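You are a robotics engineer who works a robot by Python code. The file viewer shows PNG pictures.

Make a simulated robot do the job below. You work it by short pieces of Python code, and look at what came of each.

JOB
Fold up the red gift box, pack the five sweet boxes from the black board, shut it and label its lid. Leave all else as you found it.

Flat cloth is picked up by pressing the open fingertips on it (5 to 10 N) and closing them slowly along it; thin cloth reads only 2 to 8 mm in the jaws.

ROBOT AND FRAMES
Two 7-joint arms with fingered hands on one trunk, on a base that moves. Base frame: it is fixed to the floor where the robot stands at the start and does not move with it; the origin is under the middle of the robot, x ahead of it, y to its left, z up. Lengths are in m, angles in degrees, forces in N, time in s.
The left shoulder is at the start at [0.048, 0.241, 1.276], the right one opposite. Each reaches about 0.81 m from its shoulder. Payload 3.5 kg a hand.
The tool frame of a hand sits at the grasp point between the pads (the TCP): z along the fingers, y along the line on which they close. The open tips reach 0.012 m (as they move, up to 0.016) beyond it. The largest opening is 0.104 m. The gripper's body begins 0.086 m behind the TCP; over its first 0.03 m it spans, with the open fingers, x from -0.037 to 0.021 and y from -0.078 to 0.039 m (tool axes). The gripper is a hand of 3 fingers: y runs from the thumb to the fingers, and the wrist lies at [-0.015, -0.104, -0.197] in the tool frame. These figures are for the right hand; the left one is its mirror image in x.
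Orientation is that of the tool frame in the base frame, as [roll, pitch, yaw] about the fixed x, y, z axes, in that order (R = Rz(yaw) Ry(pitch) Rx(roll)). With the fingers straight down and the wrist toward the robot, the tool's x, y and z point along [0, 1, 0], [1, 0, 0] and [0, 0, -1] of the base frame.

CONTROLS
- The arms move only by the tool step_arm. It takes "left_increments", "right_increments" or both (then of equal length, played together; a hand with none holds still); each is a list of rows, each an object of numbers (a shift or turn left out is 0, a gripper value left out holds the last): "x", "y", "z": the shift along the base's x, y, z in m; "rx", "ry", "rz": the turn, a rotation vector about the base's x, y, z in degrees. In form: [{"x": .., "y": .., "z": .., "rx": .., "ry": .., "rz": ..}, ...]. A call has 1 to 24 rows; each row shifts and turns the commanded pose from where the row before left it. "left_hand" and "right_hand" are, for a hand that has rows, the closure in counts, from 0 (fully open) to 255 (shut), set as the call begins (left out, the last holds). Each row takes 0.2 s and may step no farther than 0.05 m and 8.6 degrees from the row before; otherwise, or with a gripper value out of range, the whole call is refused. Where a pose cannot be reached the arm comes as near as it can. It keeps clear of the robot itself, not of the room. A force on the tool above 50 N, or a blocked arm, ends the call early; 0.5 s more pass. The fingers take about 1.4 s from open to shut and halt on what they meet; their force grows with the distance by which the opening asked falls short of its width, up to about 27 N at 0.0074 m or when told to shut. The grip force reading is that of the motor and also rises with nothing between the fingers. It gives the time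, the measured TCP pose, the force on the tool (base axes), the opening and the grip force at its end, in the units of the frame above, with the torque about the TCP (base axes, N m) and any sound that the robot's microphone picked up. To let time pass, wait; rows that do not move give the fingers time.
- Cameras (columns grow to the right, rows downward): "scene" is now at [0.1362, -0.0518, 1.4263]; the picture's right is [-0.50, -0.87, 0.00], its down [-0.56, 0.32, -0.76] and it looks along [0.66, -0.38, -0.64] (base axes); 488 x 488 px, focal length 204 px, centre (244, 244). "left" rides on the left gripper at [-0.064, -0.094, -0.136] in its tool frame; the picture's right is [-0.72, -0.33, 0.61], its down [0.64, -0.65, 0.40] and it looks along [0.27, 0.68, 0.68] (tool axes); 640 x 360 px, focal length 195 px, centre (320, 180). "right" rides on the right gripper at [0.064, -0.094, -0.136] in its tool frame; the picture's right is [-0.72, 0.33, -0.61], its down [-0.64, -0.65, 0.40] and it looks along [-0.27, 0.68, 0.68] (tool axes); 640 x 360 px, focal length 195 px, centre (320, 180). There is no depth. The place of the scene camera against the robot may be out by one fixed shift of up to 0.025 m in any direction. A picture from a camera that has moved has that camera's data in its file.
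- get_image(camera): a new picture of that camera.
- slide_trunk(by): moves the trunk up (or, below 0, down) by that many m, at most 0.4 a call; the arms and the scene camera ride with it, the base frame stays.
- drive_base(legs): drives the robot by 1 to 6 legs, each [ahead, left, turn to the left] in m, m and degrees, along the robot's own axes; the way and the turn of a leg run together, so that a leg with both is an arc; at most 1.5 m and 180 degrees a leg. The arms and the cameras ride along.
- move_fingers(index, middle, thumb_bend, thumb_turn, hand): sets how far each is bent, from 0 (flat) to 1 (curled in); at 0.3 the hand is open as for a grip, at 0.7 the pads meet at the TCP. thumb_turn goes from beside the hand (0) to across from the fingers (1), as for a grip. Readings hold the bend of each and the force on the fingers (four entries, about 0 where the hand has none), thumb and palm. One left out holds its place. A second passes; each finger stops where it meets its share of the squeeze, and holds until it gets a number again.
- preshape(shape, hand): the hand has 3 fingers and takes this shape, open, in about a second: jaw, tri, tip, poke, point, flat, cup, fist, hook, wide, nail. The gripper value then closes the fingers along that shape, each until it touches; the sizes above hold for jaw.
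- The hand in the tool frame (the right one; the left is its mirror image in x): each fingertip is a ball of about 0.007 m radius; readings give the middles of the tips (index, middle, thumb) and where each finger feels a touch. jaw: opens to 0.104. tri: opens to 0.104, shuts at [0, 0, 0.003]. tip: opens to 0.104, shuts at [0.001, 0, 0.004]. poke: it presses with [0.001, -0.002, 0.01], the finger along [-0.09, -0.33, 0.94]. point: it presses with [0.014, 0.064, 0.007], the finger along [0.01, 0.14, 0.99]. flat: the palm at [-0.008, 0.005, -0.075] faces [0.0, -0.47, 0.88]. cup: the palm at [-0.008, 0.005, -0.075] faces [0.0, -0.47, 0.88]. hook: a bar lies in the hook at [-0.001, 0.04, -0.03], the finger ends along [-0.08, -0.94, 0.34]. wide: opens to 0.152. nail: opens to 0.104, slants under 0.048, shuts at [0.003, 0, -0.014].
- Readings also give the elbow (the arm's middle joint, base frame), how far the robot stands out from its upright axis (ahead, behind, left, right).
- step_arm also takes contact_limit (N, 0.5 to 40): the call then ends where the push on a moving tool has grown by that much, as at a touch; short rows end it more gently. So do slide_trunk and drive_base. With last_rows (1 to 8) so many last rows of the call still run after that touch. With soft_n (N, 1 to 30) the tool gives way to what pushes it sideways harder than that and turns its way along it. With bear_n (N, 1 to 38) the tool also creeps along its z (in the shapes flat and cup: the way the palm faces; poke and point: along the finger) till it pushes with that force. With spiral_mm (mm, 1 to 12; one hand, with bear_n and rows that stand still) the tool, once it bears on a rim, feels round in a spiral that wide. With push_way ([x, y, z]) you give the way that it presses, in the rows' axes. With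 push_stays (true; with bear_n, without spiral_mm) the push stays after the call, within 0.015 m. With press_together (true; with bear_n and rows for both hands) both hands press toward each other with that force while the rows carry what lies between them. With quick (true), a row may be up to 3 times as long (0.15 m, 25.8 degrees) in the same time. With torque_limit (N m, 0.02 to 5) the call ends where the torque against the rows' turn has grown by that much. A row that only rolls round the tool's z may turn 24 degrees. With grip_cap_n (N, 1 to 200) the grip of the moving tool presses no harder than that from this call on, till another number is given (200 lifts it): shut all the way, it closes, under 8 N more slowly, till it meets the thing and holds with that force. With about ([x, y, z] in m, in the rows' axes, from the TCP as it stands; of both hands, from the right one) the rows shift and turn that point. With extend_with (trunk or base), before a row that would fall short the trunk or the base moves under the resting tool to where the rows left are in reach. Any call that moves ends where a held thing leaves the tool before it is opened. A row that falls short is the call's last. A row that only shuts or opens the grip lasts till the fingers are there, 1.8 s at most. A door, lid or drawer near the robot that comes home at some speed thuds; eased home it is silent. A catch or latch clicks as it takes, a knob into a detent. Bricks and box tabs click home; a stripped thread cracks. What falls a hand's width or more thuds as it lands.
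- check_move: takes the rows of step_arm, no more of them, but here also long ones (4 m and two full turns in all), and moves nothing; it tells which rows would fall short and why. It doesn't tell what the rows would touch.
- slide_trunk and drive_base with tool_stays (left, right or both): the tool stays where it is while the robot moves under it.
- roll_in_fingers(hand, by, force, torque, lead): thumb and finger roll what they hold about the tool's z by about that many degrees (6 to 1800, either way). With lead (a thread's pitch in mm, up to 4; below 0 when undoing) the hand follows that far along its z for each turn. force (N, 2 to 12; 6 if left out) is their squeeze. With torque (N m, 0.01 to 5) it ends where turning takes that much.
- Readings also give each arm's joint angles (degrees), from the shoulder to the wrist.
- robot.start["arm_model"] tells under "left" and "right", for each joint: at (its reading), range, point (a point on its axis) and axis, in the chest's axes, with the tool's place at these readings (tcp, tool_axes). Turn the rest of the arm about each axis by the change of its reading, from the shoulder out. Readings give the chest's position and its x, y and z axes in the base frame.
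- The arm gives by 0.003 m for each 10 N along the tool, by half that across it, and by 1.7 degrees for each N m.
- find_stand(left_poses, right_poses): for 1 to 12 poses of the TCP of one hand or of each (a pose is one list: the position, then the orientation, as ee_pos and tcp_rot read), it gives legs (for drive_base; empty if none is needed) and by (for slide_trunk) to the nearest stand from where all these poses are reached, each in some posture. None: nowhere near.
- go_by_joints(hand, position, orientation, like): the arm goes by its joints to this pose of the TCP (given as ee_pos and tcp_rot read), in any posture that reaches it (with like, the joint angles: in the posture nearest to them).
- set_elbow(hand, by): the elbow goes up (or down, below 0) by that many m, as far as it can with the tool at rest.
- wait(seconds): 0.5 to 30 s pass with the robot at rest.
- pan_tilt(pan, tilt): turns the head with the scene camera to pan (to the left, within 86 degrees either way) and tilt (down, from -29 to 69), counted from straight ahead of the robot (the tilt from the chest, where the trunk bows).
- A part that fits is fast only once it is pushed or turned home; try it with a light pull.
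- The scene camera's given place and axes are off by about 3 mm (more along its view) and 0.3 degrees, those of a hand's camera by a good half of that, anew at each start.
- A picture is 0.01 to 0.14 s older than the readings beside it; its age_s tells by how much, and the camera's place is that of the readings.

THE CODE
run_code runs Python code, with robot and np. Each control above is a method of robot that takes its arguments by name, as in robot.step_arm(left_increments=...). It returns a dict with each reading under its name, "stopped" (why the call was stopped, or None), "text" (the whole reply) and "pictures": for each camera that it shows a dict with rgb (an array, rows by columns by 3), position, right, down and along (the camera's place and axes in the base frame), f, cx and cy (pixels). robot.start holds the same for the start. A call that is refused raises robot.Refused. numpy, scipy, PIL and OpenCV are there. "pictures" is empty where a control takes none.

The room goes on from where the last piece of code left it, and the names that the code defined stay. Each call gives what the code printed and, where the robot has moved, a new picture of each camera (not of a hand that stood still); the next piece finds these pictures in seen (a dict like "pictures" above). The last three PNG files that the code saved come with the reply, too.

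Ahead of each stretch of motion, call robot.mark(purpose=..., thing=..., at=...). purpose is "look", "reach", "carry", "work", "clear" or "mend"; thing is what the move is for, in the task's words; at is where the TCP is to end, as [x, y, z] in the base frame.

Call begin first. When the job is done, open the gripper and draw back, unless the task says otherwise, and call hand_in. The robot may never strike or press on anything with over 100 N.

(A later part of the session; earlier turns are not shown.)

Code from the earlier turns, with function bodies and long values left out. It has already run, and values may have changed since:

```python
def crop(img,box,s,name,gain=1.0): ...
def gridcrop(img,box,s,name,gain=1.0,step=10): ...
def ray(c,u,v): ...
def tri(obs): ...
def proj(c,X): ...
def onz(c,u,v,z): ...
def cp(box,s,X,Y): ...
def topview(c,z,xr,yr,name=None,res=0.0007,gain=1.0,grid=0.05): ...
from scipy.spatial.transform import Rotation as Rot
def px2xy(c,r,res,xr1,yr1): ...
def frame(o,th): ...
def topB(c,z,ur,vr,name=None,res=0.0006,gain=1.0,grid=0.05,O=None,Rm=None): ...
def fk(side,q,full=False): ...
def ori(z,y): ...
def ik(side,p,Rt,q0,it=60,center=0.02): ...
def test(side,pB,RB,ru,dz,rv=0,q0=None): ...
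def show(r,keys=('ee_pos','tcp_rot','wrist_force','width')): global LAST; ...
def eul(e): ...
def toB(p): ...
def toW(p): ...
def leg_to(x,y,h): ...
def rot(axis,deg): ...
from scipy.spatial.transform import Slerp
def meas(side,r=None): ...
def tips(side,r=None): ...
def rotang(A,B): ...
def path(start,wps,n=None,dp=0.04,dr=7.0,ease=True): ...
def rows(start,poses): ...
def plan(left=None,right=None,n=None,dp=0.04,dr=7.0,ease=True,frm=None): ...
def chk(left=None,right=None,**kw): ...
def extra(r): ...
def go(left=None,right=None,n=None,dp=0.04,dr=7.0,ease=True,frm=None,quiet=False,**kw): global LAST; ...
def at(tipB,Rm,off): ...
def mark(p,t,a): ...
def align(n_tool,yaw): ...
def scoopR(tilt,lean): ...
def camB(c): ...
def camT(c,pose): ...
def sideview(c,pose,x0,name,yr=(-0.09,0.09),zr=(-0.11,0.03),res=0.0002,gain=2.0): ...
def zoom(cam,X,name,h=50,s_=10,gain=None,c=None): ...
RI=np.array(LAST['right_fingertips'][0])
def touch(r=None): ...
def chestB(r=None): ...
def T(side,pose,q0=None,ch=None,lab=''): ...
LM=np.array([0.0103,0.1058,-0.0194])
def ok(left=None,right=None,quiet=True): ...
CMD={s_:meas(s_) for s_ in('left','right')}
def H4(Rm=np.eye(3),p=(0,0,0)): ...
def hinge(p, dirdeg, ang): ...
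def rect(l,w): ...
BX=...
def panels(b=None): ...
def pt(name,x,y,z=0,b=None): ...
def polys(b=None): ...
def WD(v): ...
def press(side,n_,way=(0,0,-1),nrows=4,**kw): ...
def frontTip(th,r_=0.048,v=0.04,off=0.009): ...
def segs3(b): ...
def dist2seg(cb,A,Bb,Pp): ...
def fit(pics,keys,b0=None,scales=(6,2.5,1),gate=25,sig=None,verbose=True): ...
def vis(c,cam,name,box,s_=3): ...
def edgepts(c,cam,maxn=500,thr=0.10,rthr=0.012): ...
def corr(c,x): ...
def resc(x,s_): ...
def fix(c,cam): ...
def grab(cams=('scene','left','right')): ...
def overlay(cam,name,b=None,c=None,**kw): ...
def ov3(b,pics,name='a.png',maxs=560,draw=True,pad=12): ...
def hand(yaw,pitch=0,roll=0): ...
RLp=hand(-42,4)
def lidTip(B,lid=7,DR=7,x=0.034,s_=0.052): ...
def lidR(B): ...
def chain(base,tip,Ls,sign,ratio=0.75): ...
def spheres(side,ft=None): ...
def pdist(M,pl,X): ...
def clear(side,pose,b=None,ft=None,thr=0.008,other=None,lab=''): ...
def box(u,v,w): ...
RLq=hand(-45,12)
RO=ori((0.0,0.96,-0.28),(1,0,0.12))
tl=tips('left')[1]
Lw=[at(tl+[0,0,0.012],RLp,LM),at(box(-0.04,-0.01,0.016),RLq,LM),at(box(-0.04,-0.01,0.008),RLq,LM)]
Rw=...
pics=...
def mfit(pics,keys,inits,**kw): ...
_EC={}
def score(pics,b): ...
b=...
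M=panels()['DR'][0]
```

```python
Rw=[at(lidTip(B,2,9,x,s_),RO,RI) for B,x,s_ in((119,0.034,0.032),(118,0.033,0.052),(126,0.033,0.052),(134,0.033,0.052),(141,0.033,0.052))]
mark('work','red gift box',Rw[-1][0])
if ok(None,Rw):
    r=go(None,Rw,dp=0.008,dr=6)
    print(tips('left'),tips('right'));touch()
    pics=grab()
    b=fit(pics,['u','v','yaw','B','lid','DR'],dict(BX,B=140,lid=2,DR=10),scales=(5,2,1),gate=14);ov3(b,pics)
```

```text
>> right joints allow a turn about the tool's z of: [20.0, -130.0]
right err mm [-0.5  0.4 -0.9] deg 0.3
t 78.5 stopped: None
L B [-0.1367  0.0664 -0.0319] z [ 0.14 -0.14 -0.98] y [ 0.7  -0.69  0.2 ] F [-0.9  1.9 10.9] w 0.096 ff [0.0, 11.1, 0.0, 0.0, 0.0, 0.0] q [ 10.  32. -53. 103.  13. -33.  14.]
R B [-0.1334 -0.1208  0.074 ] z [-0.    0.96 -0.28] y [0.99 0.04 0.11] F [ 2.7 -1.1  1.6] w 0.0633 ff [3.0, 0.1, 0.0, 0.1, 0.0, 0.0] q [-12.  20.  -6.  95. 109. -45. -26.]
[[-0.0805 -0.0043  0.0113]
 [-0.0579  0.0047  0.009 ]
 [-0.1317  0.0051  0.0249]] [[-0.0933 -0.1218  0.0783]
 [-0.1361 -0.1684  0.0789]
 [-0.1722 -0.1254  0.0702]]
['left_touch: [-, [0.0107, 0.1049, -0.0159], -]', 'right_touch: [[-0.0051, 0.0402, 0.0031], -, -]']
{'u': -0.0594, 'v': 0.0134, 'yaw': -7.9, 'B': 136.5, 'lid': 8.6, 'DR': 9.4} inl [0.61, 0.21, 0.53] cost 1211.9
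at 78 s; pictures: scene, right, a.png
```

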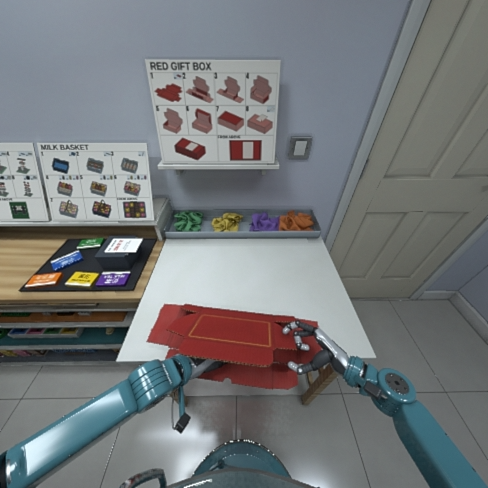

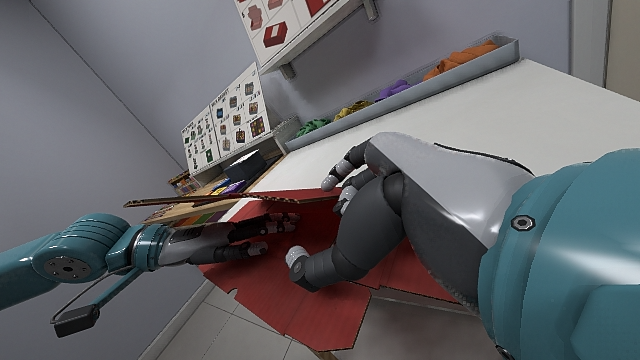

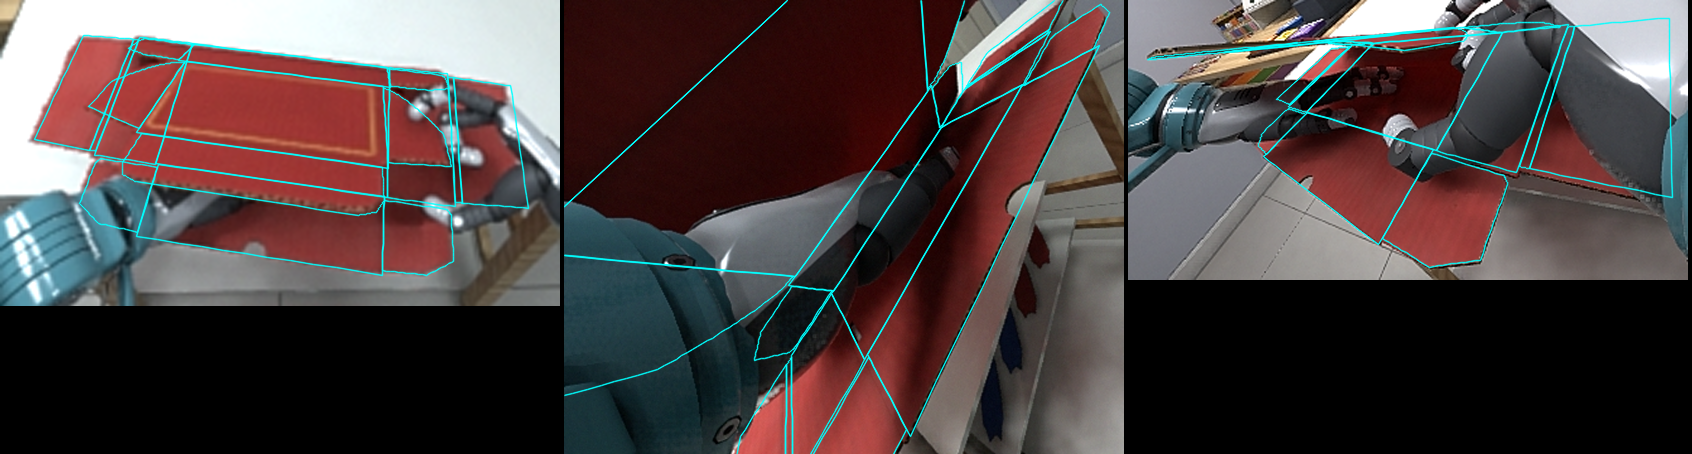

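```python
BX.update(u=b['u'],v=b['v'],yaw=b['yaw'])
Rw=[at(lidTip(B,l_,d_,0.036,0.055),Rm,RI) for B,l_,d_,Rm in((126,4,8,RO),(110,2,6,RO),(95,1,4,ori((0.1,0.96,-0.24),(1,0,-0.05))),(80,0,3,ori((0.18,0.96,-0.18),(1,0,-0.2))))]
mark('clear','red gift box',Rw[-1][0])
if ok(None,Rw):
    r=go(None,Rw,dp=0.018,dr=6)
    print(tips('left'),tips('right'));touch()
    pics=grab()
    b=fit(pics,['u','v','yaw','B','lid','DR','T','F','BR'],dict(BX,B=86,lid=1,DR=4),scales=(6,3,1),gate=20);ov3(b,pics)
```

```text
>> right joints allow a turn about the tool's z of: [0.0, 0.0]
right err mm [-2.7  0.3 -1. ] deg 0.2
t 80.7 stopped: None
L B [-0.137   0.0665 -0.0319] z [ 0.14 -0.14 -0.98] y [ 0.7  -0.69  0.2 ] F [ 0.2  2.1 11.2] w 0.096 ff [0.0, 11.3, 0.0, 0.1, 0.0, 0.1] q [  9.  32. -53. 103.  13. -32.  14.]
R B [-0.0207 -0.1312  0.126 ] z [ 0.18  0.97 -0.18] y [ 0.96 -0.21 -0.16] F [1.  0.1 0. ] w 0.0634 ff [0.2, 0.1, 0.0, 0.0, 0.0, 0.1] q [  2.  27. -16.  96.  91. -27.  22.]
[[-0.0809 -0.0042  0.0115]
 [-0.0582  0.0049  0.0091]
 [-0.132   0.0053  0.0249]] [[ 0.0164 -0.1416  0.1197]
 [-0.0344 -0.1772  0.1271]
 [-0.0591 -0.1262  0.1324]]
['left_touch: [-, [0.0115, 0.1052, -0.015], -]']
{'u': -0.0581, 'v': 0.0161, 'yaw': -7.3, 'B': 83.1, 'lid': -2.9, 'DR': 1.6, 'T': 3.4, 'F': 0.9, 'BR': -2.8} inl [0.84, 0.42, 0.38] cost 1082.1
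at 81 s; pictures: scene, right, a.png
```

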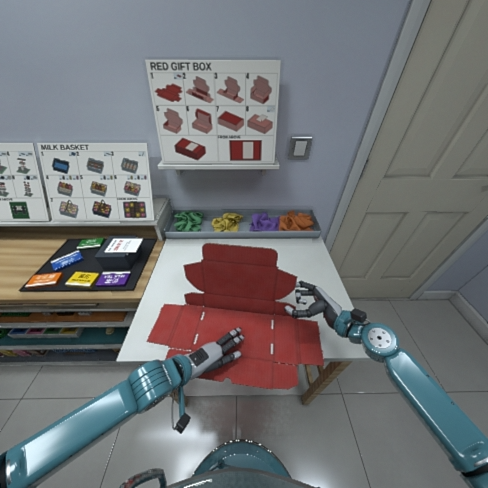

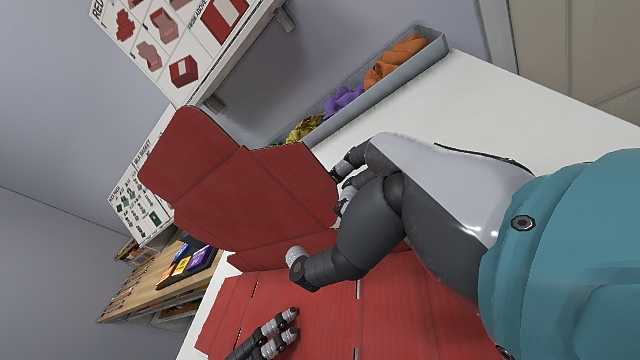

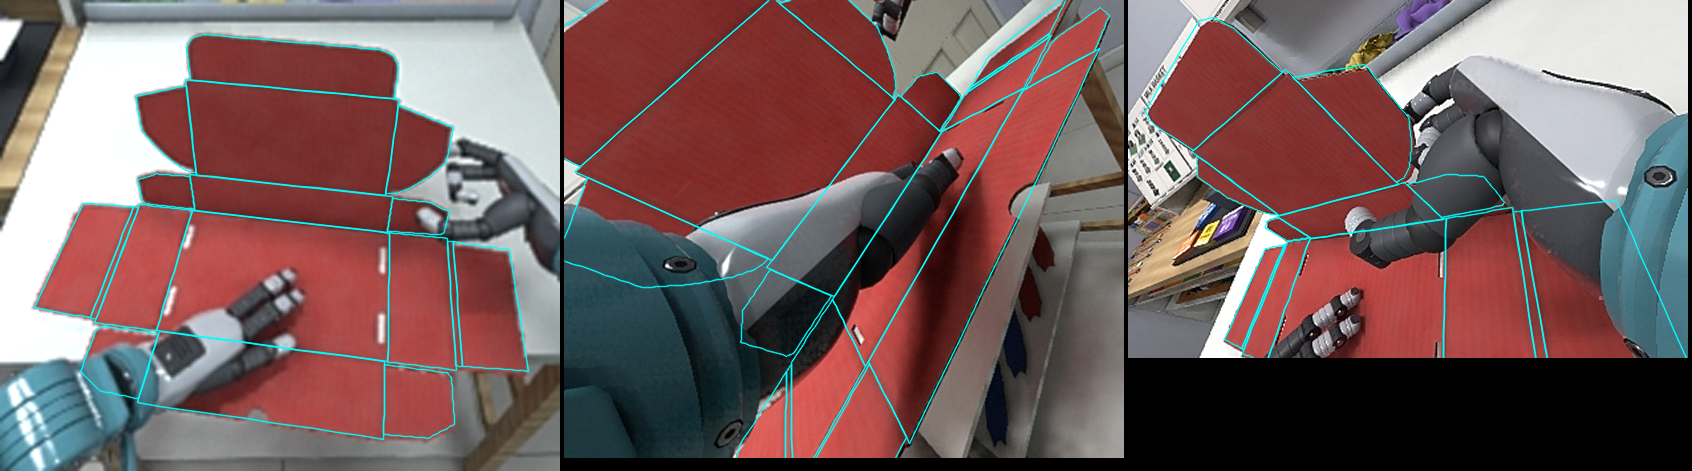

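```python
BX.update(u=b['u'],v=b['v'],yaw=b['yaw'],B=80,lid=0,DR=2,T=0,F=2,BR=0)
RM=np.array([-0.0103,0.1058,-0.0194])
FT={'flatR':[[0.0116,0.0955,-0.022],[-0.0103,0.1058,-0.0194],[0.04,0.057,-0.0464]],'shutR':[[0.006,0.007,0.004],[-0.011,0.007,0.004],[0,-0.008,0.003]]}
for k in list(FT): FT[k[:-1]+'L']=(np.array(FT[k])*[-1,1,1]).tolist()
def jawft(side,wd):
    h=wd/2+0.007;z=0.004+0.005*np.sin(np.pi*min(wd,0.104)/0.104)
    return (np.array([[0.006,h,z],[-0.011,h,z],[0,-h-0.001,z-0.001]])*[1 if side=='right' else -1,1,1]).tolist()
LH=(box(0.014,0.01,0.011),hand(BX['yaw']-82,0))
T('left',LH,lab='hold')
def frontR(th): return hand(BX['yaw']+np.interp(th,[0,60,150],[62,58,50]),np.interp(th,[0,45,90,150],[38,32,15,-5]))
def frontTipR(th,r_=0.05): return pt('F',r_,0.05,-0.0095,dict(BX,F=th))
q=T('right',at(box(-0.158,-0.055,-0.022),frontR(0),RM),lab='pre')
for th in(0,20,45,70,90,120,150):
    ps=at(frontTipR(th),frontR(th),RM);bb=dict(BX,F=th)
    clear('right',ps,bb,ft=FT['flatR'],other=(LH,FT['shutL']),lab=f'R{th}');q=T('right',ps,q0=q)
    if th in(90,150): clear('left',LH,bb,ft=FT['shutL'],thr=0.02,lab='L')
```

```text
hold [ 54.  20. -76.  71.  84. -50. -53.] e 0.0 0.0 margin 43 elbow [-0.22  0.32  0.29] wrist [-0.04  0.13  0.21]
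pre [ -24.    1.    0.   76.  104.  -55. -132.] e 0.0 0.0 margin 24 elbow [-0.56 -0.24  0.2 ] wrist [-0.39 -0.24 -0.01]
R0 [(-8, 'F', 'middle1'), (-7, 'F', 'middle2'), (0, 'F', 'middletip'), (1, 'F', 'middle0'), (5, 'F', 'index2'), (7, 'F', 'indextip')]
 [ -20.    2.   -2.   78.  102.  -52. -125.] e 0.0 0.0 margin 25 elbow [-0.54 -0.25  0.19] wrist [-0.35 -0.24  0.  ]
R20 [(-4, 'F', 'middle1'), (-4, 'F', 'middle2'), (0, 'F', 'middletip'), (6, 'F', 'middle0')]
 [ -25.    6.   -6.   89.   99.  -44. -117.] e 0.0 0.0 margin 29 elbow [-0.57 -0.27  0.2 ] wrist [-0.36 -0.23  0.04]
R45 [(0, 'F', 'middle2'), (0, 'F', 'middletip'), (2, 'F', 'middle1')]
 [ -27.   13.  -13.   99.   93.  -33. -103.] e 0.0 0.0 margin 36 elbow [-0.57 -0.3   0.21] wrist [-0.35 -0.23  0.07]
R70 [(0, 'F', 'middletip'), (1, 'F', 'middle2'), (7, 'F', 'middle1')]
 [-26.  21. -20. 113.  54. -28. -56.] e 0.0 0.0 margin 31 elbow [-0.56 -0.34  0.22] wrist [-0.34 -0.21  0.13]
R90 [(0, 'F', 'middletip'), (3, 'F', 'middle2')]
 [-24.  19. -19. 120.  34. -41. -35.] e 0.0 0.0 margin 24 elbow [-0.56 -0.33  0.21] wrist [-0.32 -0.2   0.17]
L [(0, 'base', 'indextip'), (0, 'base', 'middletip'), (0, 'base', 'thumbtip'), (1, 'table', 'middletip'), (5, 'base', 'middle2'), (6, 'base', 'index2'), (6, 'base', 'thumb2')]
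R120 [(0, 'F', 'middletip'), (5, 'F', 'middle2')]
 [-15.  19. -24. 124.  21. -58. -18.] e 0.0 0.0 margin 20 elbow [-0.52 -0.33  0.2 ] wrist [-0.28 -0.18  0.21]
R150 [(0, 'F', 'middletip'), (6, 'F', 'middle2')]
 [ -3.  20. -31. 122.  16. -72.  -5.] e 0.0 0.0 margin 22 elbow [-0.46 -0.33  0.19] wrist [-0.24 -0.15  0.23]
L [(0, 'base', 'indextip'), (0, 'base', 'middletip'), (0, 'base', 'thumbtip'), (1, 'table', 'middletip'), (5, 'base', 'middle2'), (6, 'base', 'index2'), (6, 'base', 'thumb2')]
at 81 s; pictures: none, as the robot has not moved
```

```python
def frontR(th): return hand(BX['yaw']+np.interp(th,[0,60,150],[60,58,50]),np.interp(th,[0,45,90,150],[45,34,15,-5]))
CMD={s_:meas(s_) for s_ in('left','right')}
pl,Rl=CMD['left'];pr,Rr=CMD['right']
Lw=[(pl+[0,0,0.03],Rl),(box(-0.035,0.04,0.055),hand(-70,4))]
pre=at(box(-0.16,-0.055,-0.022),frontR(0),RM)
Rw=[(pr+[0.002,-0.04,0.002],Rr),([-0.13,-0.19,0.09],Slerp([0,1],Rot.from_matrix([Rr,pre[1]]))(0.35).as_matrix()),([-0.25,-0.14,0.02],Slerp([0,1],Rot.from_matrix([Rr,pre[1]]))(0.75).as_matrix()),pre]
print(rotang(Rr,pre[1]),pre[0])
for ps in path(CMD['right'],Rw,dp=0.04,dr=14): clear('right',ps,thr=0.015)
clear('left',Lw[-1],ft=jawft('left',0.104),thr=0.03)
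print(ok(Lw,Rw))
```

```text
93.97905399063434 [-0.2691 -0.0604 -0.1068]
 [(0, 'DR', 'indextip'), (5, 'DR', 'index2')]
 []
 []
 []
 []
 []
 []
 []
 []
 []
 []
 []
 []
 []
True
at 81 s; pictures: scene
```

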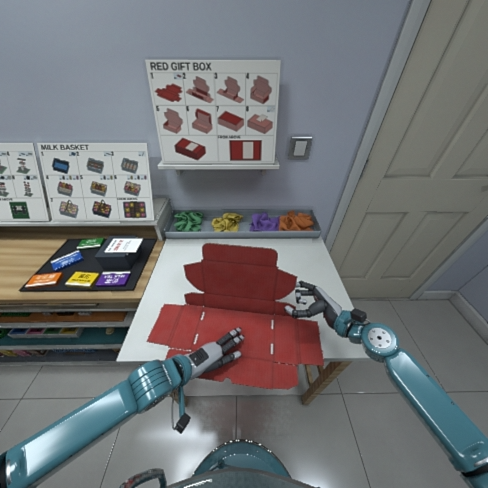

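```python
mark('reach','red gift box',pre[0])
r=go([CMD['left']]+Lw,Rw,dp=0.035,dr=7.5)
r=robot.preshape(shape='jaw',hand='left');extra(r)
r=robot.preshape(shape='flat',hand='right');extra(r);LAST=r
pics=grab()
b=fit(pics,['u','v','yaw','B','lid','DR','F'],BX,scales=(4,2,1),gate=15);ov3(b,pics);show(r);print(tips('left'),tips('right'))
```

```text
>> left joints allow a turn about the tool's z of: [170.0, -120.0]
  >> right joints allow a turn about the tool's z of: [30.0, -290.0]
left err mm [-2.8  1.5 -5.5] deg 2.3
right err mm [ 0.8 -0.4 -0.2] deg 0.0
t 84.5 stopped: None
L B [-0.0906  0.0617  0.0532] z [ 0.01 -0.03 -1.  ] y [ 0.34 -0.94  0.03] F [-0.2 -0.2  0.3] w 0.096 ff [0.1, 0.0, 0.0, 0.0, 0.1, 0.1] q [ 41.  35. -65. 102.  57. -51. -16.]
R B [-0.2683 -0.0608 -0.107 ] z [ 0.43  0.56 -0.71] y [0.43 0.56 0.71] F [0.4 1.  0.3] w 0.0634 ff [0.0, 0.1, 0.0, 0.0, 0.0, 0.0] q [ -19.    5.   -9.   64.  126.  -56. -148.]
{'u': -0.0606, 'v': 0.0198, 'yaw': -8.1, 'B': 69.4, 'lid': -2.7, 'DR': -5.4, 'F': 0.6} inl [0.78, 0.56, 0.24] cost 971.7
t 86.3 stopped: None
L B [-0.0905  0.0618  0.053 ] z [ 0.01 -0.03 -1.  ] y [ 0.34 -0.94  0.03] F [0.5 0.6 0.6] w 0.0996 ff [0.1, 0.0, 0.0, 0.0, 0.0, 0.1] q [ 41.  35. -65. 102.  57. -51. -16.]
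R B [-0.2686 -0.0604 -0.1072] z [ 0.43  0.56 -0.71] y [0.43 0.56 0.71] F [-0.2 -1.  -0.3] w 0.0958 ff [0.0, 0.0, 0.0, 0.0, 0.0, 0.1] q [ -20.    5.   -9.   64.  126.  -56. -148.]
[[-0.0777  0.0074  0.0509]
 [-0.0603  0.0083  0.0508]
 [-0.1107  0.1171  0.0499]] [[-0.2458 -0.0142 -0.0247]
 [-0.2213 -0.0181 -0.0235]
 [-0.3066 -0.0271 -0.0414]]
at 86 s; pictures: scene, right, left, a.png
```

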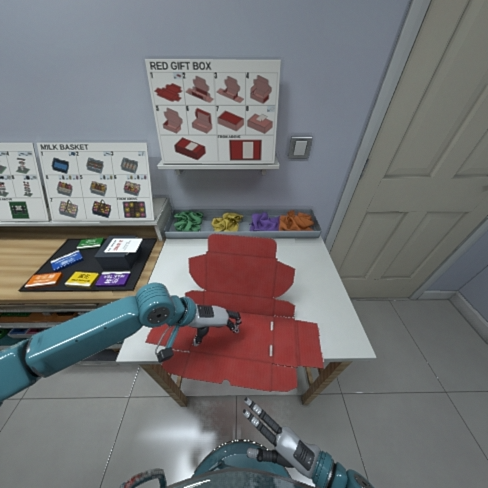

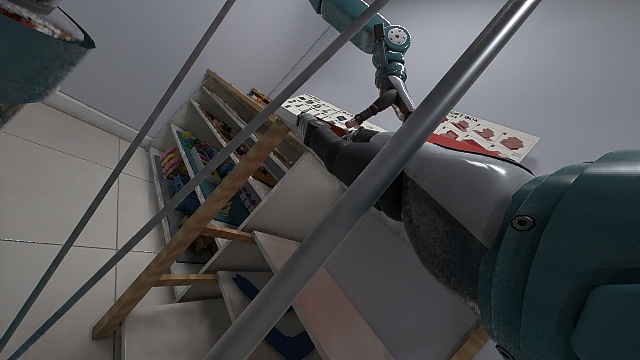

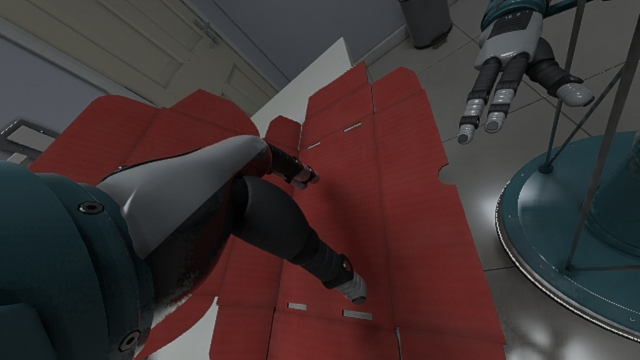

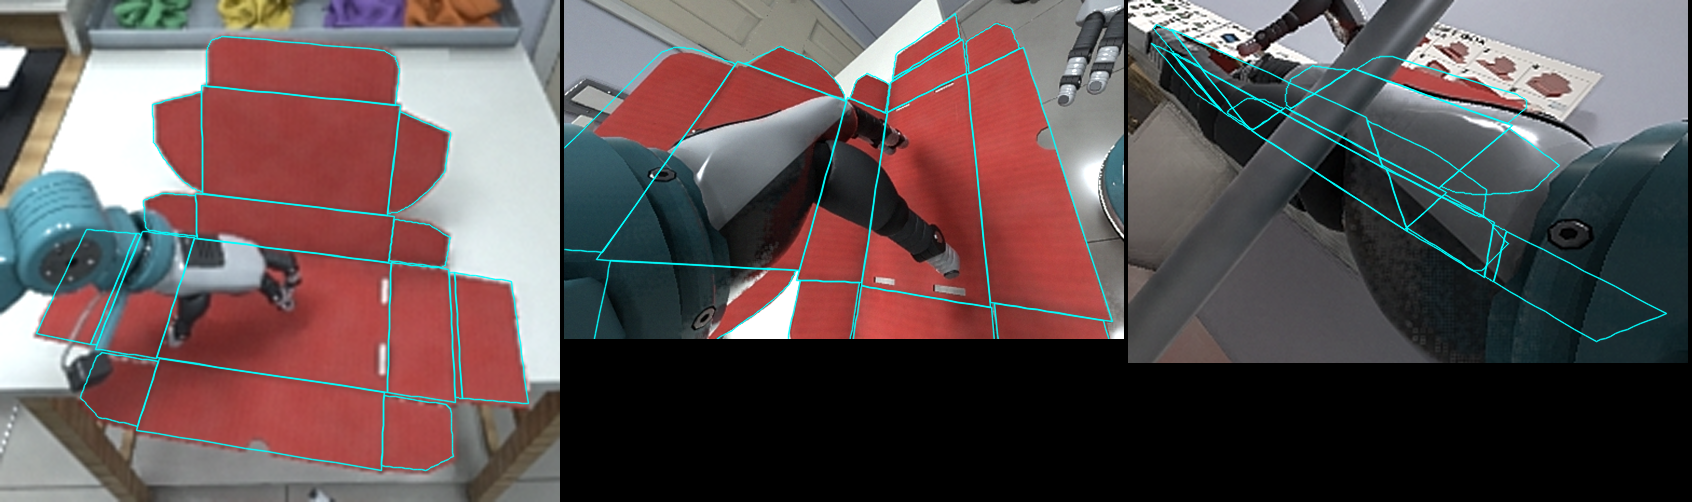

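```python
BX.update(u=b['u'],v=b['v'],yaw=b['yaw'],B=69,lid=-1,DR=1)
def bxR(Rm): return rot([0,0,1],BX['yaw'])@Rm
FT['padL']=[[-0.0059,0.0577,0.0035],[0.0108,0.0595,0.0041],[-0.04,0.057,-0.0464]]
LP=np.array([0.0025,0.0586,0.004])
RHd=hand(BX['yaw']+45,24);RHp=at(box(-0.046,0.012,0.0075),RHd,RM)
T('right',RHp,lab='hold');clear('right',RHp,dict(BX,B=163,lid=3),ft=FT['flatR'],thr=0.012,lab='hold')
def lidL(B):
    zz=np.interp(B,[69,110,135,165],[0.25,0.3,0.5,0.7]);yy=np.interp(B,[69,90,120,165],[-0.36,-0.05,0.15,0.1])
    return bxR(ori((0.1*(B<100),-np.sqrt(1-zz**2),-zz),(1,0,yy)))
def lidTipL(B,x=0.022,s_=0.05,off=0.0105): return pt('DL',x,-s_,-off,dict(BX,B=B,lid=3 if B>75 else -1,DL=6 if B>75 else 0))
q=None
for B in(69,85,100,120,135,150,163):
    ps=at(lidTipL(B),lidL(B),LP);bb=dict(BX,B=B,lid=3 if B>75 else -1,DL=6 if B>75 else 0)
    clear('left',ps,bb,ft=FT['padL'],other=(RHp,FT['flatR']),lab=f'L{B}');q=T('left',ps,q0=q)
Lw=[(box(0.0,0.15,0.085),bxR(ori((0.05,-0.55,-0.83),(0.75,-0.6,0.4)))),at(lidTipL(69,0.09,0.05,0.0),lidL(69),LP),at(lidTipL(69,0.08,0.05,0.024),lidL(69),LP),at(lidTipL(69,0.022,0.05,0.02),lidL(69),LP)]
for ps in path(meas('left'),Lw,dp=0.03,dr=12): clear('left',ps,ft=FT['padL'],thr=0.012)
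print(ok(Lw))
```

```text
hold [  11.   29.  -74.   97.  130.   32. -101.] e 0.0 0.0 margin 34 elbow [-0.4  -0.36  0.2 ] wrist [-0.32 -0.11  0.09]
hold [(-4, 'T', 'palm'), (-2, 'base', 'indextip'), (-1, 'F', 'indextip'), (-1, 'T', 'flange'), (-1, 'lid', 'palm'), (0, 'F', 'thumb1'), (0, 'base', 'middletip')]
L69 [(-10, 'DL', 'index1'), (-4, 'DL', 'index2'), (-3, 'DL', 'thumbtip'), (0, 'DL', 'indextip'), (0, 'DL', 'middle1'), (2, 'DL', 'middle2'), (3, 'DL', 'middletip')]
 [ 24.  36. -33.  83. 101. -35.  27.] e 0.0 0.0 margin 59 elbow [-0.34  0.41  0.25] wrist [-0.07  0.32  0.21]
L85 [(-3, 'DL', 'thumb2'), (-2, 'DL', 'index1'), (0, 'DL', 'index2'), (1, 'DL', 'indextip'), (1, 'DL', 'thumbtip'), (2, 'DL', 'middletip'), (3, 'DL', 'middle2')]
 [ 11.  30. -16.  88. 101. -42.   7.] e 0.0 0.0 margin 53 elbow [-0.39  0.38  0.22] wrist [-0.11  0.33  0.19]
L100 [(1, 'DL', 'middletip'), (2, 'DL', 'indextip'), (3, 'DL', 'index2'), (3, 'DL', 'middle2'), (3, 'DL', 'thumb2'), (5, 'DL', 'index1'), (8, 'DL', 'middle1')]
 [  8.  25.  -6.  85. 102. -57.  -7.] e 0.0 0.0 margin 48 elbow [-0.4   0.36  0.2 ] wrist [-0.12  0.36  0.18]
L120 [(-1, 'DL', 'middletip'), (2, 'DL', 'middle2'), (4, 'DL', 'indextip'), (6, 'DL', 'index2'), (7, 'DL', 'thumb1')]
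 [  1.  22.  -0.  89. 100. -60. -17.] e 0.0 0.0 margin 45 elbow [-0.43  0.36  0.2 ] wrist [-0.16  0.36  0.16]
L135 [(-2, 'DL', 'middletip'), (1, 'DL', 'middle2'), (5, 'DL', 'indextip')]
 [ -5.  25.  -1.  98.  92. -56. -13.] e 0.0 0.0 margin 46 elbow [-0.46  0.37  0.2 ] wrist [-0.18  0.35  0.18]
L150 [(-3, 'DL', 'middletip'), (1, 'DL', 'middle2'), (6, 'DL', 'indextip')]
 [ -9.  27.  -2. 102.  85. -52. -11.] e 0.0 0.0 margin 42 elbow [-0.48  0.38  0.21] wrist [-0.21  0.34  0.18]
L163 [(-4, 'DL', 'middletip'), (1, 'DL', 'middle2'), (7, 'DL', 'indextip')]
 [-12.  29.  -5. 105.  77. -47.  -7.] e 0.0 0.0 margin 39 elbow [-0.49  0.38  0.21] wrist [-0.22  0.33  0.17]
 []
 []
 []
 []
 []
 []
 []
 []
 []
 [(12, 'DL', 'indextip')]
 []
 []
 []
 [(4, 'DL', 'index1'), (6, 'DL', 'index2'), (10, 'DL', 'indextip'), (12, 'DL', 'thumb2'), (12, 'DL', 'thumbtip')]
 [(-2, 'DL', 'thumb2'), (-1, 'DL', 'index1'), (-1, 'DL', 'thumbtip'), (5, 'DL', 'index2'), (6, 'DL', 'index0'), (8, 'DL', 'middle1'), (10, 'DL', 'indextip')]
True
at 86 s; pictures: scene
```

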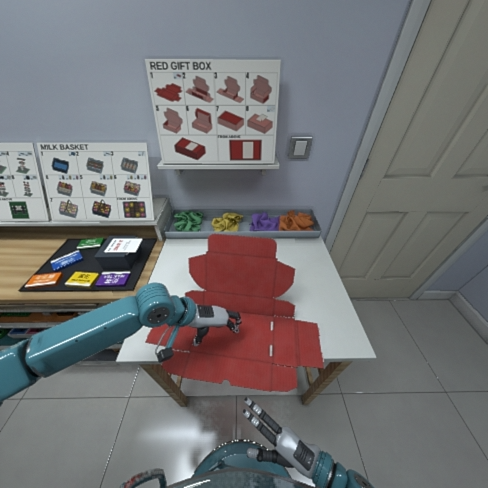

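```python
mark('reach','red gift box',at(lidTipL(69),lidL(69),LP)[0])
r=robot.move_fingers(index=0.43,middle=0.43,thumb_bend=0.65,thumb_turn=0.0,hand='left');extra(r);LAST=r
print(r['left_fingertips'],r['left_bend'])
LP=np.array(r['left_fingertips'])[:2].mean(0);FT['padL']=[r['left_fingertips'][0],r['left_fingertips'][1],[-0.04,0.057,-0.0464]]
CMD={s_:meas(s_) for s_ in('left','right')}
RHd=hand(BX['yaw']+45,21)
def lidL(B):
    zz=np.interp(B,[69,110,135,165],[0.25,0.3,0.5,0.7]);yy=np.interp(B,[69,90,120,165],[-0.36,-0.05,0.15,0.1])
    return bxR(ori((0,-np.sqrt(1-zz**2),-zz),(1,0,yy)))
Lw=[(box(0.01,0.15,0.085),bxR(ori((0.0,-0.55,-0.83),(0.75,-0.6,0.4)))),at(lidTipL(69,0.09,0.05,0.0),lidL(69),LP),at(lidTipL(69,0.08,0.05,0.024),lidL(69),LP),at(lidTipL(69,0.024,0.05,0.02),lidL(69),LP)]
Rw=[at(box(-0.16,-0.05,0.03),hand(BX['yaw']+56,36),RM),at(box(-0.07,0.0,0.035),RHd,RM),at(box(-0.046,0.012,0.012),RHd,RM)]
ST,PP,N=plan(Lw,Rw,dp=0.04,dr=12)
for a,c in zip(PP['left'],PP['right']):
    clear('left',a,ft=FT['padL'],thr=0.008,other=(c,None),lab='L');clear('right',c,thr=0.006,lab='   R')
print(ok(Lw,Rw))
```

```text
[[-0.0067, 0.0434, 0.0036], [0.0101, 0.0419, 0.0043], [-0.0343, -0.0168, 0.0004]] [0.42, 0.43, 0.66, 0.79]
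L []
   R []
L []
   R []
L []
   R []
L []
   R []
L []
   R []
L []
   R []
L []
   R []
L []
   R []
L []
   R []
L []
   R []
L []
   R []
L []
   R []
L [(7, 'DL', 'thumb2')]
   R [(4, 'base', 'middletip'), (5, 'table', 'middletip'), (6, 'F', 'indextip'), (6, 'base', 'indextip')]
True
at 88 s; pictures: scene, left
```

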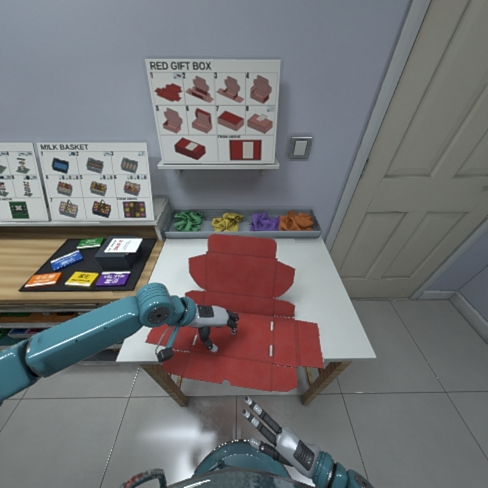

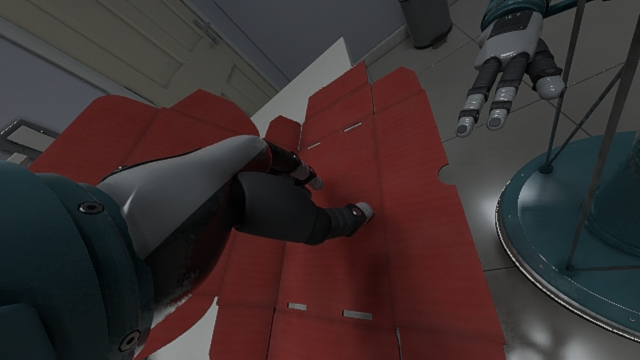

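```python
r=go(Lw,Rw,dp=0.025,dr=7)
mark('work','red gift box',Rw[-1][0])
r=press('right',11,nrows=6);touch();print(r['left_fingertips'],r['left_bend'],tips('left'),tips('right'))
pics=grab()
b=fit(pics,['u','v','yaw','B','lid','DL','F'],BX,scales=(4,2,1),gate=15);ov3(b,pics)
```

```text
>> left joints allow a turn about the tool's z of: [40.0, -90.0]
  >> right joints allow a turn about the tool's z of: [60.0, -280.0]
left err mm [ 1.8 -1.4 -0.5] deg 0.5
right err mm [ 0.1  0.2 -0.6] deg 0.2
t 92.4 stopped: None
L B [0.0496 0.1361 0.1194] z [-0.14 -0.96 -0.25] y [ 0.95 -0.06 -0.31] F [-0.3  0.3 -0.4] w 0.1017 ff [0.0, 0.0, 0.1, 0.1, 0.0, 0.1] q [ 40.  38. -52.  67. 127. -38.   8.]
R B [-0.184  -0.0086 -0.0409] z [ 0.28  0.21 -0.93] y [0.75 0.56 0.36] F [-0.6  0.1  0.7] w 0.0958 ff [0.0, 0.1, 0.1, 0.0, 0.0, 0.0] q [   6.   28.  -66.  101.  143.   32. -119.]
  >> right joints allow a turn about the tool's z of: [60.0, -280.0]
t 94.1 stopped: None
L B [0.0493 0.1362 0.1196] z [-0.14 -0.96 -0.25] y [ 0.95 -0.06 -0.31] F [0.2 0.1 0.5] w 0.1067 ff [0.1, 0.1, 0.0, 0.0, 0.0, 0.1] q [ 40.  38. -52.  66. 127. -38.   8.]
R B [-0.1839 -0.0075 -0.0522] z [ 0.3   0.23 -0.92] y [0.74 0.56 0.38] F [-0.9 -0.8  9. ] w 0.0002 ff [4.3, 4.5, 0.0, 0.0, 0.0, 0.0] q [   4.   26.  -63.   97.  137.   27. -116.]
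['right_touch: [[0.0111, 0.096, -0.022], [-0.0103, 0.1067, -0.0177], -]']
[[-0.0053, 0.0422, 0.0044], [0.0101, 0.0419, 0.0043], [-0.099, 0.001, -0.0642]] [0.42, 0.43, 0.34, 0.14] [[0.0902 0.128  0.1101]
 [0.0855 0.1325 0.0961]
 [0.0876 0.1696 0.2261]] [[-0.1273  0.0507  0.01  ]
 [-0.1043  0.039   0.009 ]
 [-0.1808  0.0446  0.0131]]
{'u': -0.0648, 'v': 0.0149, 'yaw': -8.0, 'B': 65.8, 'lid': -1.1, 'DL': -1.0, 'F': 2.9} inl [0.56, 0.69, 0.65] cost 688.3
at 94 s; pictures: scene, right, left, a.png
```

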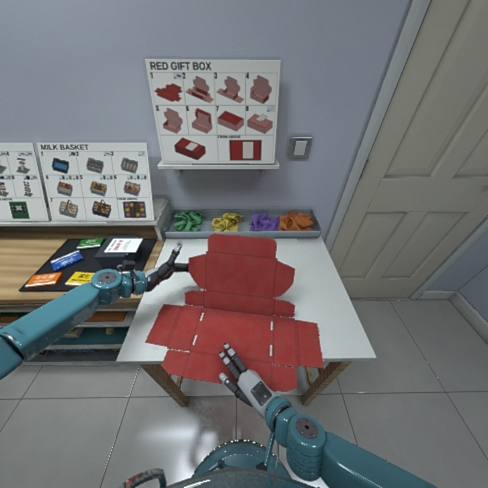

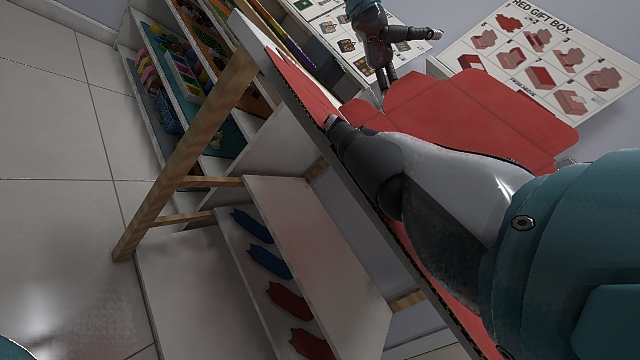

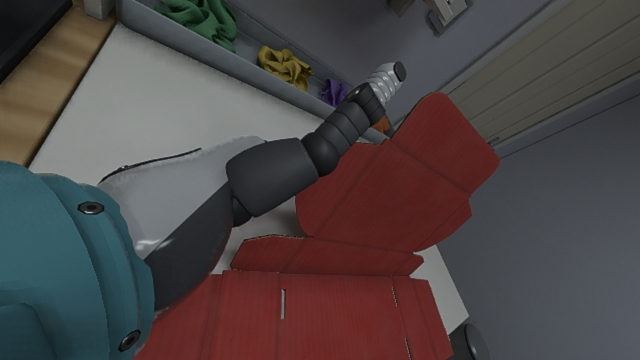

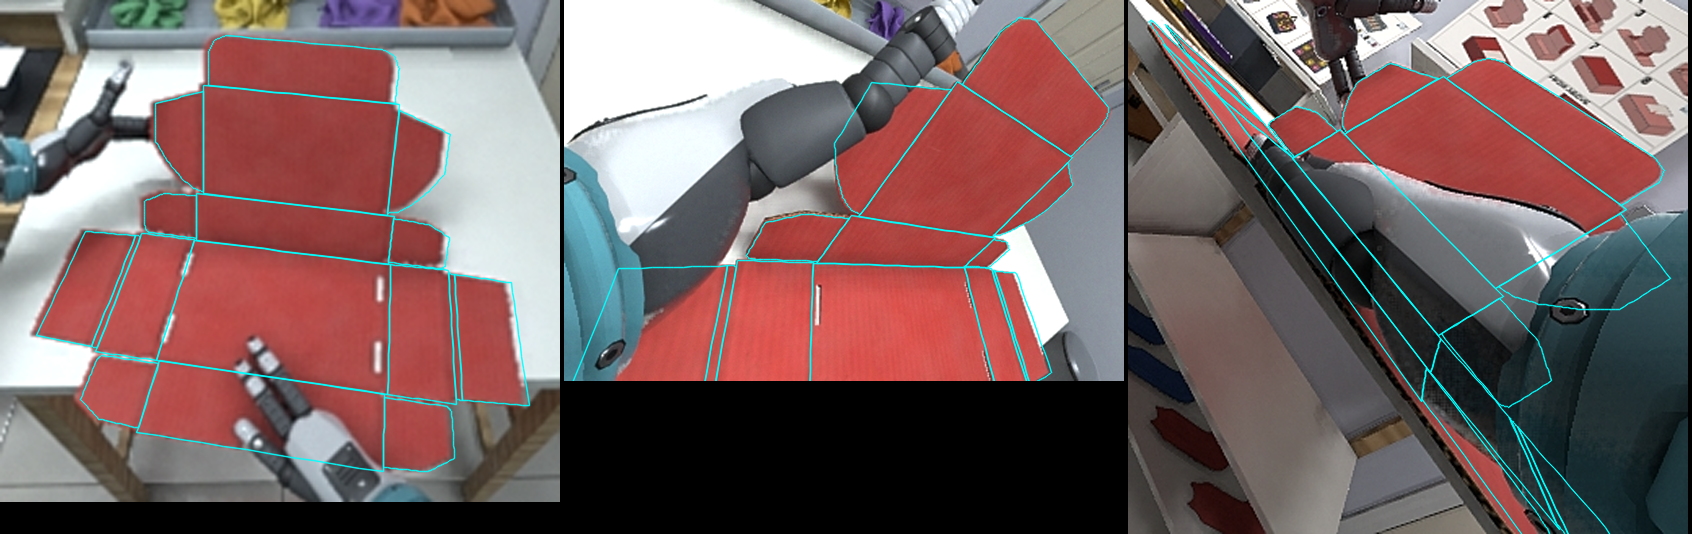

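```python
BX.update(u=-0.063,v=0.017,yaw=-8.0,B=66)
Lw=[]
for B in(74,88,100,115,130,142,153,163):
    ps=at(lidTipL(B,off=0.0105+0.004*(B>125)),lidL(B),LP);Lw.append(ps)
    clear('left',ps,dict(BX,B=B,lid=3,DL=6),other=(meas('right'),),thr=0.004,lab=f'L{B}')
mark('work','red gift box',Lw[-1][0])
if ok(Lw):
    r=go(Lw[:6],dp=0.018,dr=6);touch();print(tips('left'))
    pics=grab()
    b=fit(pics,['u','v','yaw','B','lid','DL'],dict(BX,B=140,lid=4,DL=6),scales=(4,2,1),gate=12);ov3(b,pics)
```

```text
L74 []
L88 [(0, 'DL', 'middletip'), (1, 'DL', 'indextip'), (4, 'DL', 'index2'), (4, 'DL', 'middle2')]
L100 [(-1, 'DL', 'middletip'), (2, 'DL', 'indextip'), (3, 'DL', 'middle2')]
L115 [(-2, 'DL', 'middletip'), (2, 'DL', 'middle2'), (3, 'DL', 'indextip')]
L130 [(1, 'DL', 'middletip')]
L142 [(0, 'DL', 'middletip')]
L153 [(0, 'DL', 'middletip')]
L163 [(0, 'DL', 'middletip')]
  >> left joints allow a turn about the tool's z of: [140.0, -10.0]
left err mm [ 1.8 -1.1  0.4] deg 0.5
t 96.9 stopped: None
L B [-0.1001  0.1589  0.0829] z [-0.11 -0.83 -0.55] y [ 0.98 -0.2   0.1 ] F [3.2 0.3 1.4] w 0.111 ff [0.0, 2.9, 0.0, 0.0, 0.1, 0.1] q [  8.  52. -38.  98. 124. -25. -24.]
R B [-0.1812 -0.0066 -0.0498] z [ 0.31  0.24 -0.92] y [0.73 0.55 0.39] F [ 1.1 -0.  11.3] w 0.096 ff [4.0, 7.6, 0.0, 0.1, 0.0, 0.0] q [   3.   26.  -63.   98.  136.   27. -115.]
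['left_touch: [-, [0.013, 0.0437, 0.0107], -]', 'right_touch: [[0.0126, 0.0944, -0.0201], [-0.0106, 0.1042, -0.0148], -]']
[[-0.0605  0.1442  0.089 ]
 [-0.056   0.1519  0.0776]
 [-0.1062  0.1647  0.2053]]
{'u': -0.0606, 'v': 0.018, 'yaw': -6.5, 'B': 140.4, 'lid': 6.1, 'DL': 7.1} inl [0.46, 0.43, 0.38] cost 1033.5
at 97 s; pictures: scene, left, a.png
```

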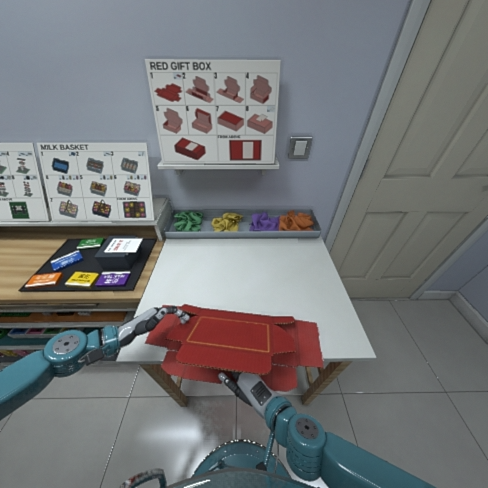

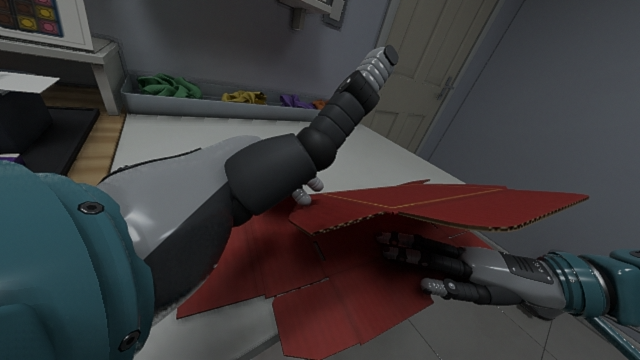

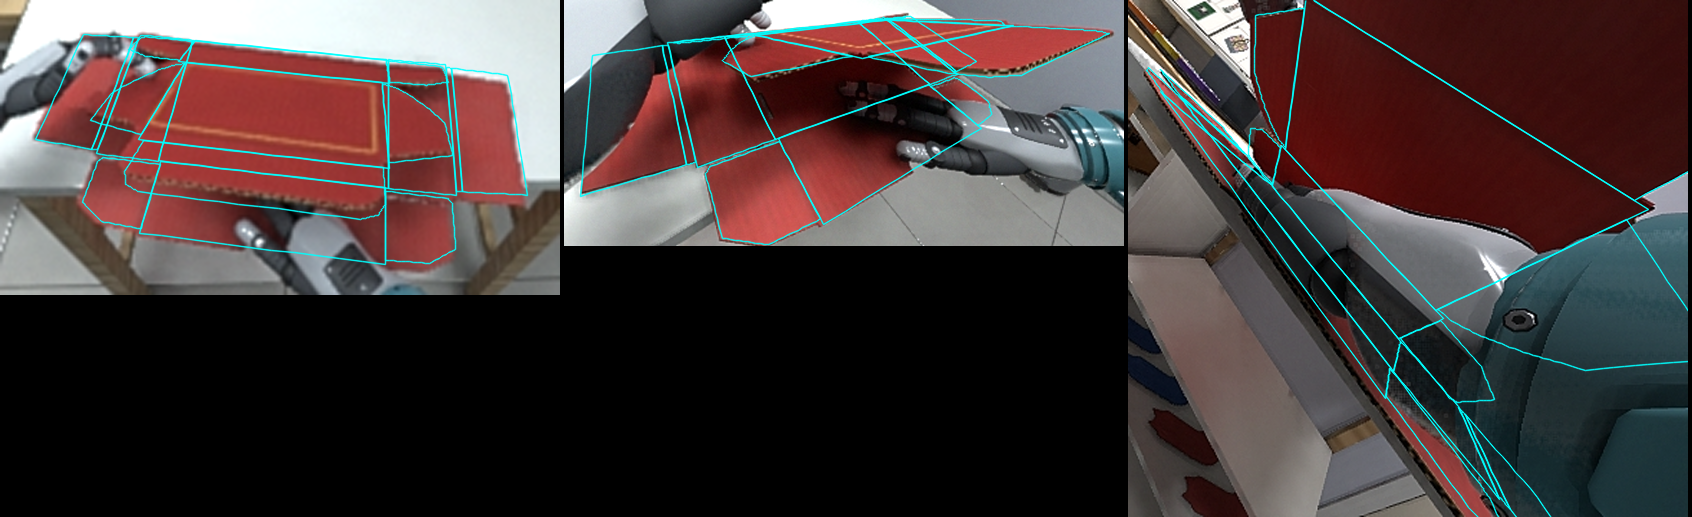

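```python
Lw2=[at(lidTipL(B,x=0.016,s_=0.045,off=0.0135),lidL(B),LP) for B in(150,158,166)]
r=go(Lw2,dp=0.01,dr=6);touch();print(tips('left'),tips('right'))
pics=grab()
b=mfit(pics,['u','v','yaw','B','lid','DL','pitch','w','T'],[dict(B=163,lid=0,DL=8),dict(B=158,lid=6,DL=12)],scales=(4,2,1),gate=12);ov3(b,pics)
```

```text
>> left joints allow a turn about the tool's z of: [0.0, 0.0]
left err mm [4.2 1.  2.5] deg 1.0
t 99.2 stopped: None
L B [-0.1186  0.1568  0.044 ] z [-0.08 -0.71 -0.7 ] y [ 0.98 -0.18  0.07] F [3.6 3.  6.7] w 0.1111 ff [7.4, 0.0, 0.0, 0.0, 0.0, 0.0] q [ 25.  59. -68. 103. 100.  -4.   0.]
R B [-0.1829 -0.0063 -0.0504] z [ 0.31  0.24 -0.92] y [0.73 0.55 0.39] F [-0.7 -2.2 11.8] w 0.096 ff [2.7, 9.1, 0.0, 0.0, 0.0, 0.1] q [   3.   26.  -63.   97.  136.   27. -115.]
['left_touch: [[-0.001, 0.0428, 0.0109], -, -]', 'right_touch: [[0.0109, 0.0939, -0.0201], [-0.011, 0.1053, -0.0151], -]']
[[-0.0799  0.144   0.0471]
 [-0.0644  0.1592  0.0371]
 [-0.1253  0.1382  0.1651]] [[-0.1268  0.0496  0.01  ]
 [-0.1042  0.0396  0.0104]
 [-0.1811  0.0469  0.0143]]
{'u': -0.0645, 'v': 0.0229, 'yaw': -7.8, 'B': 146.8, 'lid': 22.9, 'DL': 22.7, 'pitch': -0.9, 'w': 0.0038, 'T': -11.0} [1069, 1751, 1858]
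{'u': -0.0648, 'v': 0.0176, 'yaw': -7.6, 'B': 145.8, 'lid': 20.3, 'DL': 35.3, 'pitch': -0.8, 'w': 0.0035, 'T': 1.4} [978, 2058, 2292]
at 99 s; pictures: scene, left, a.png
```

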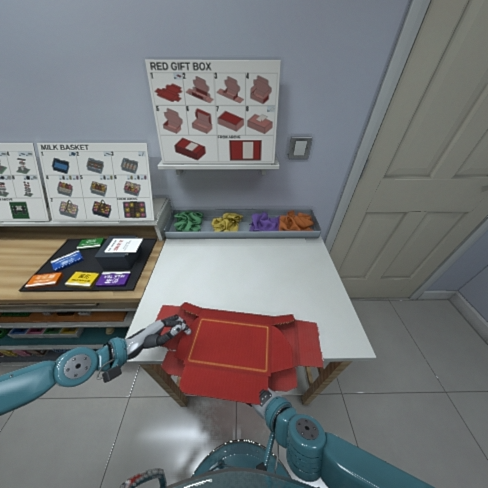

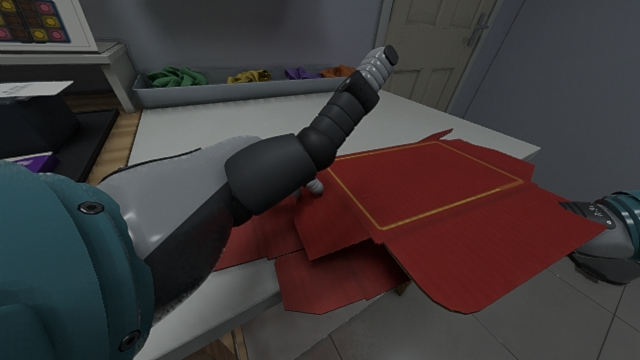

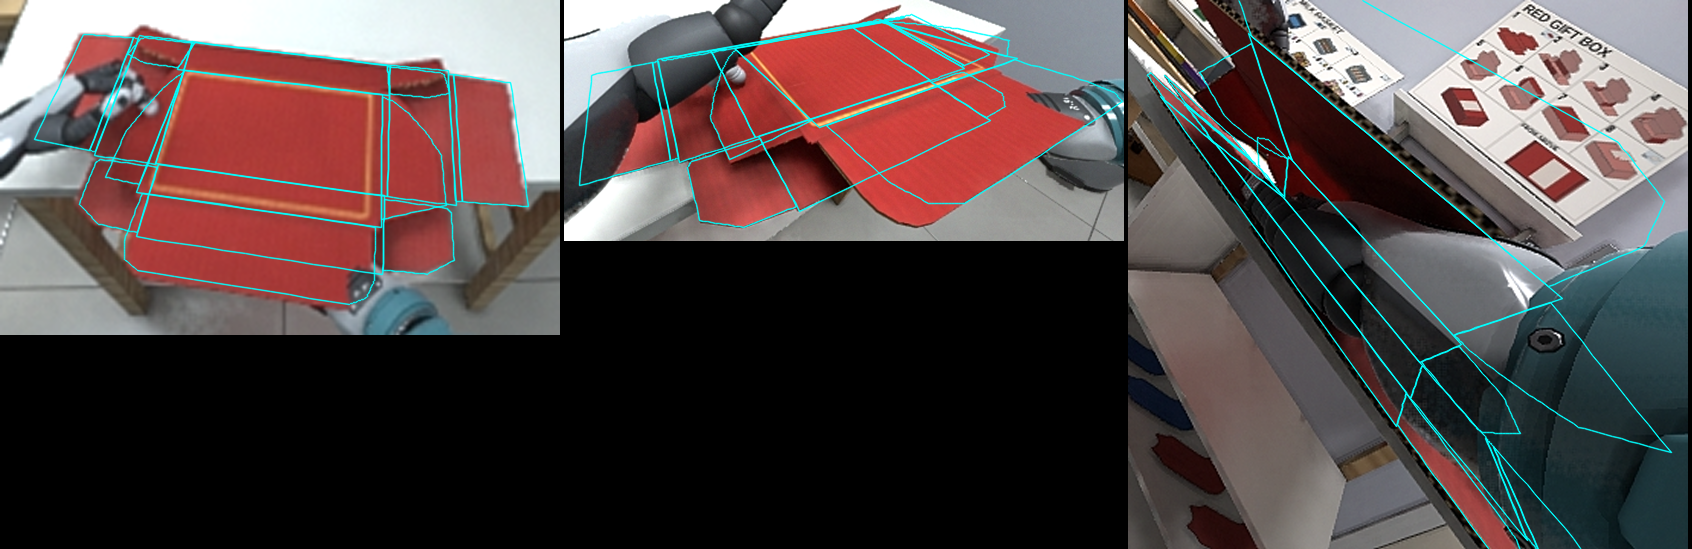

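```python
crop(pics['scene']['rgb'],(135,290,335,410),6,'a.png',1.4)
crop(pics['left']['rgb'],(280,110,560,290),4,'b.png',2.4)
b=mfit(pics,['u','v','yaw','B','lid','DL','BR','BL','T','DR'],[dict(B=140,lid=30,DL=30,BR=-30,BL=-30),dict(B=132,lid=38,DL=25,BR=-30,BL=-30),dict(B=150,lid=20,DL=30,BR=-25,BL=-25)],scales=(4,2,1),gate=12);ov3(b,pics,'c.png')
```

```text
{'u': -0.0667, 'v': 0.0179, 'yaw': -7.6, 'B': 140.7, 'lid': 28.2, 'DL': 29.0, 'BR': -15.1, 'BL': -13.9, 'T': 7.2, 'DR': 10.5} [1141, 2117, 1852]
{'u': -0.0662, 'v': 0.018, 'yaw': -7.5, 'B': 140.6, 'lid': 28.2, 'DL': 25.4, 'BR': -14.1, 'BL': -13.2, 'T': -0.7, 'DR': 10.8} [1111, 1910, 1759]
{'u': -0.0676, 'v': 0.0221, 'yaw': -8.9, 'B': 139.7, 'lid': 33.4, 'DL': 47.6, 'BR': -18.7, 'BL': -11.8, 'T': -2.4, 'DR': 3.6} [966, 2039, 1529]
at 99 s; pictures: a.png, b.png, c.png
```

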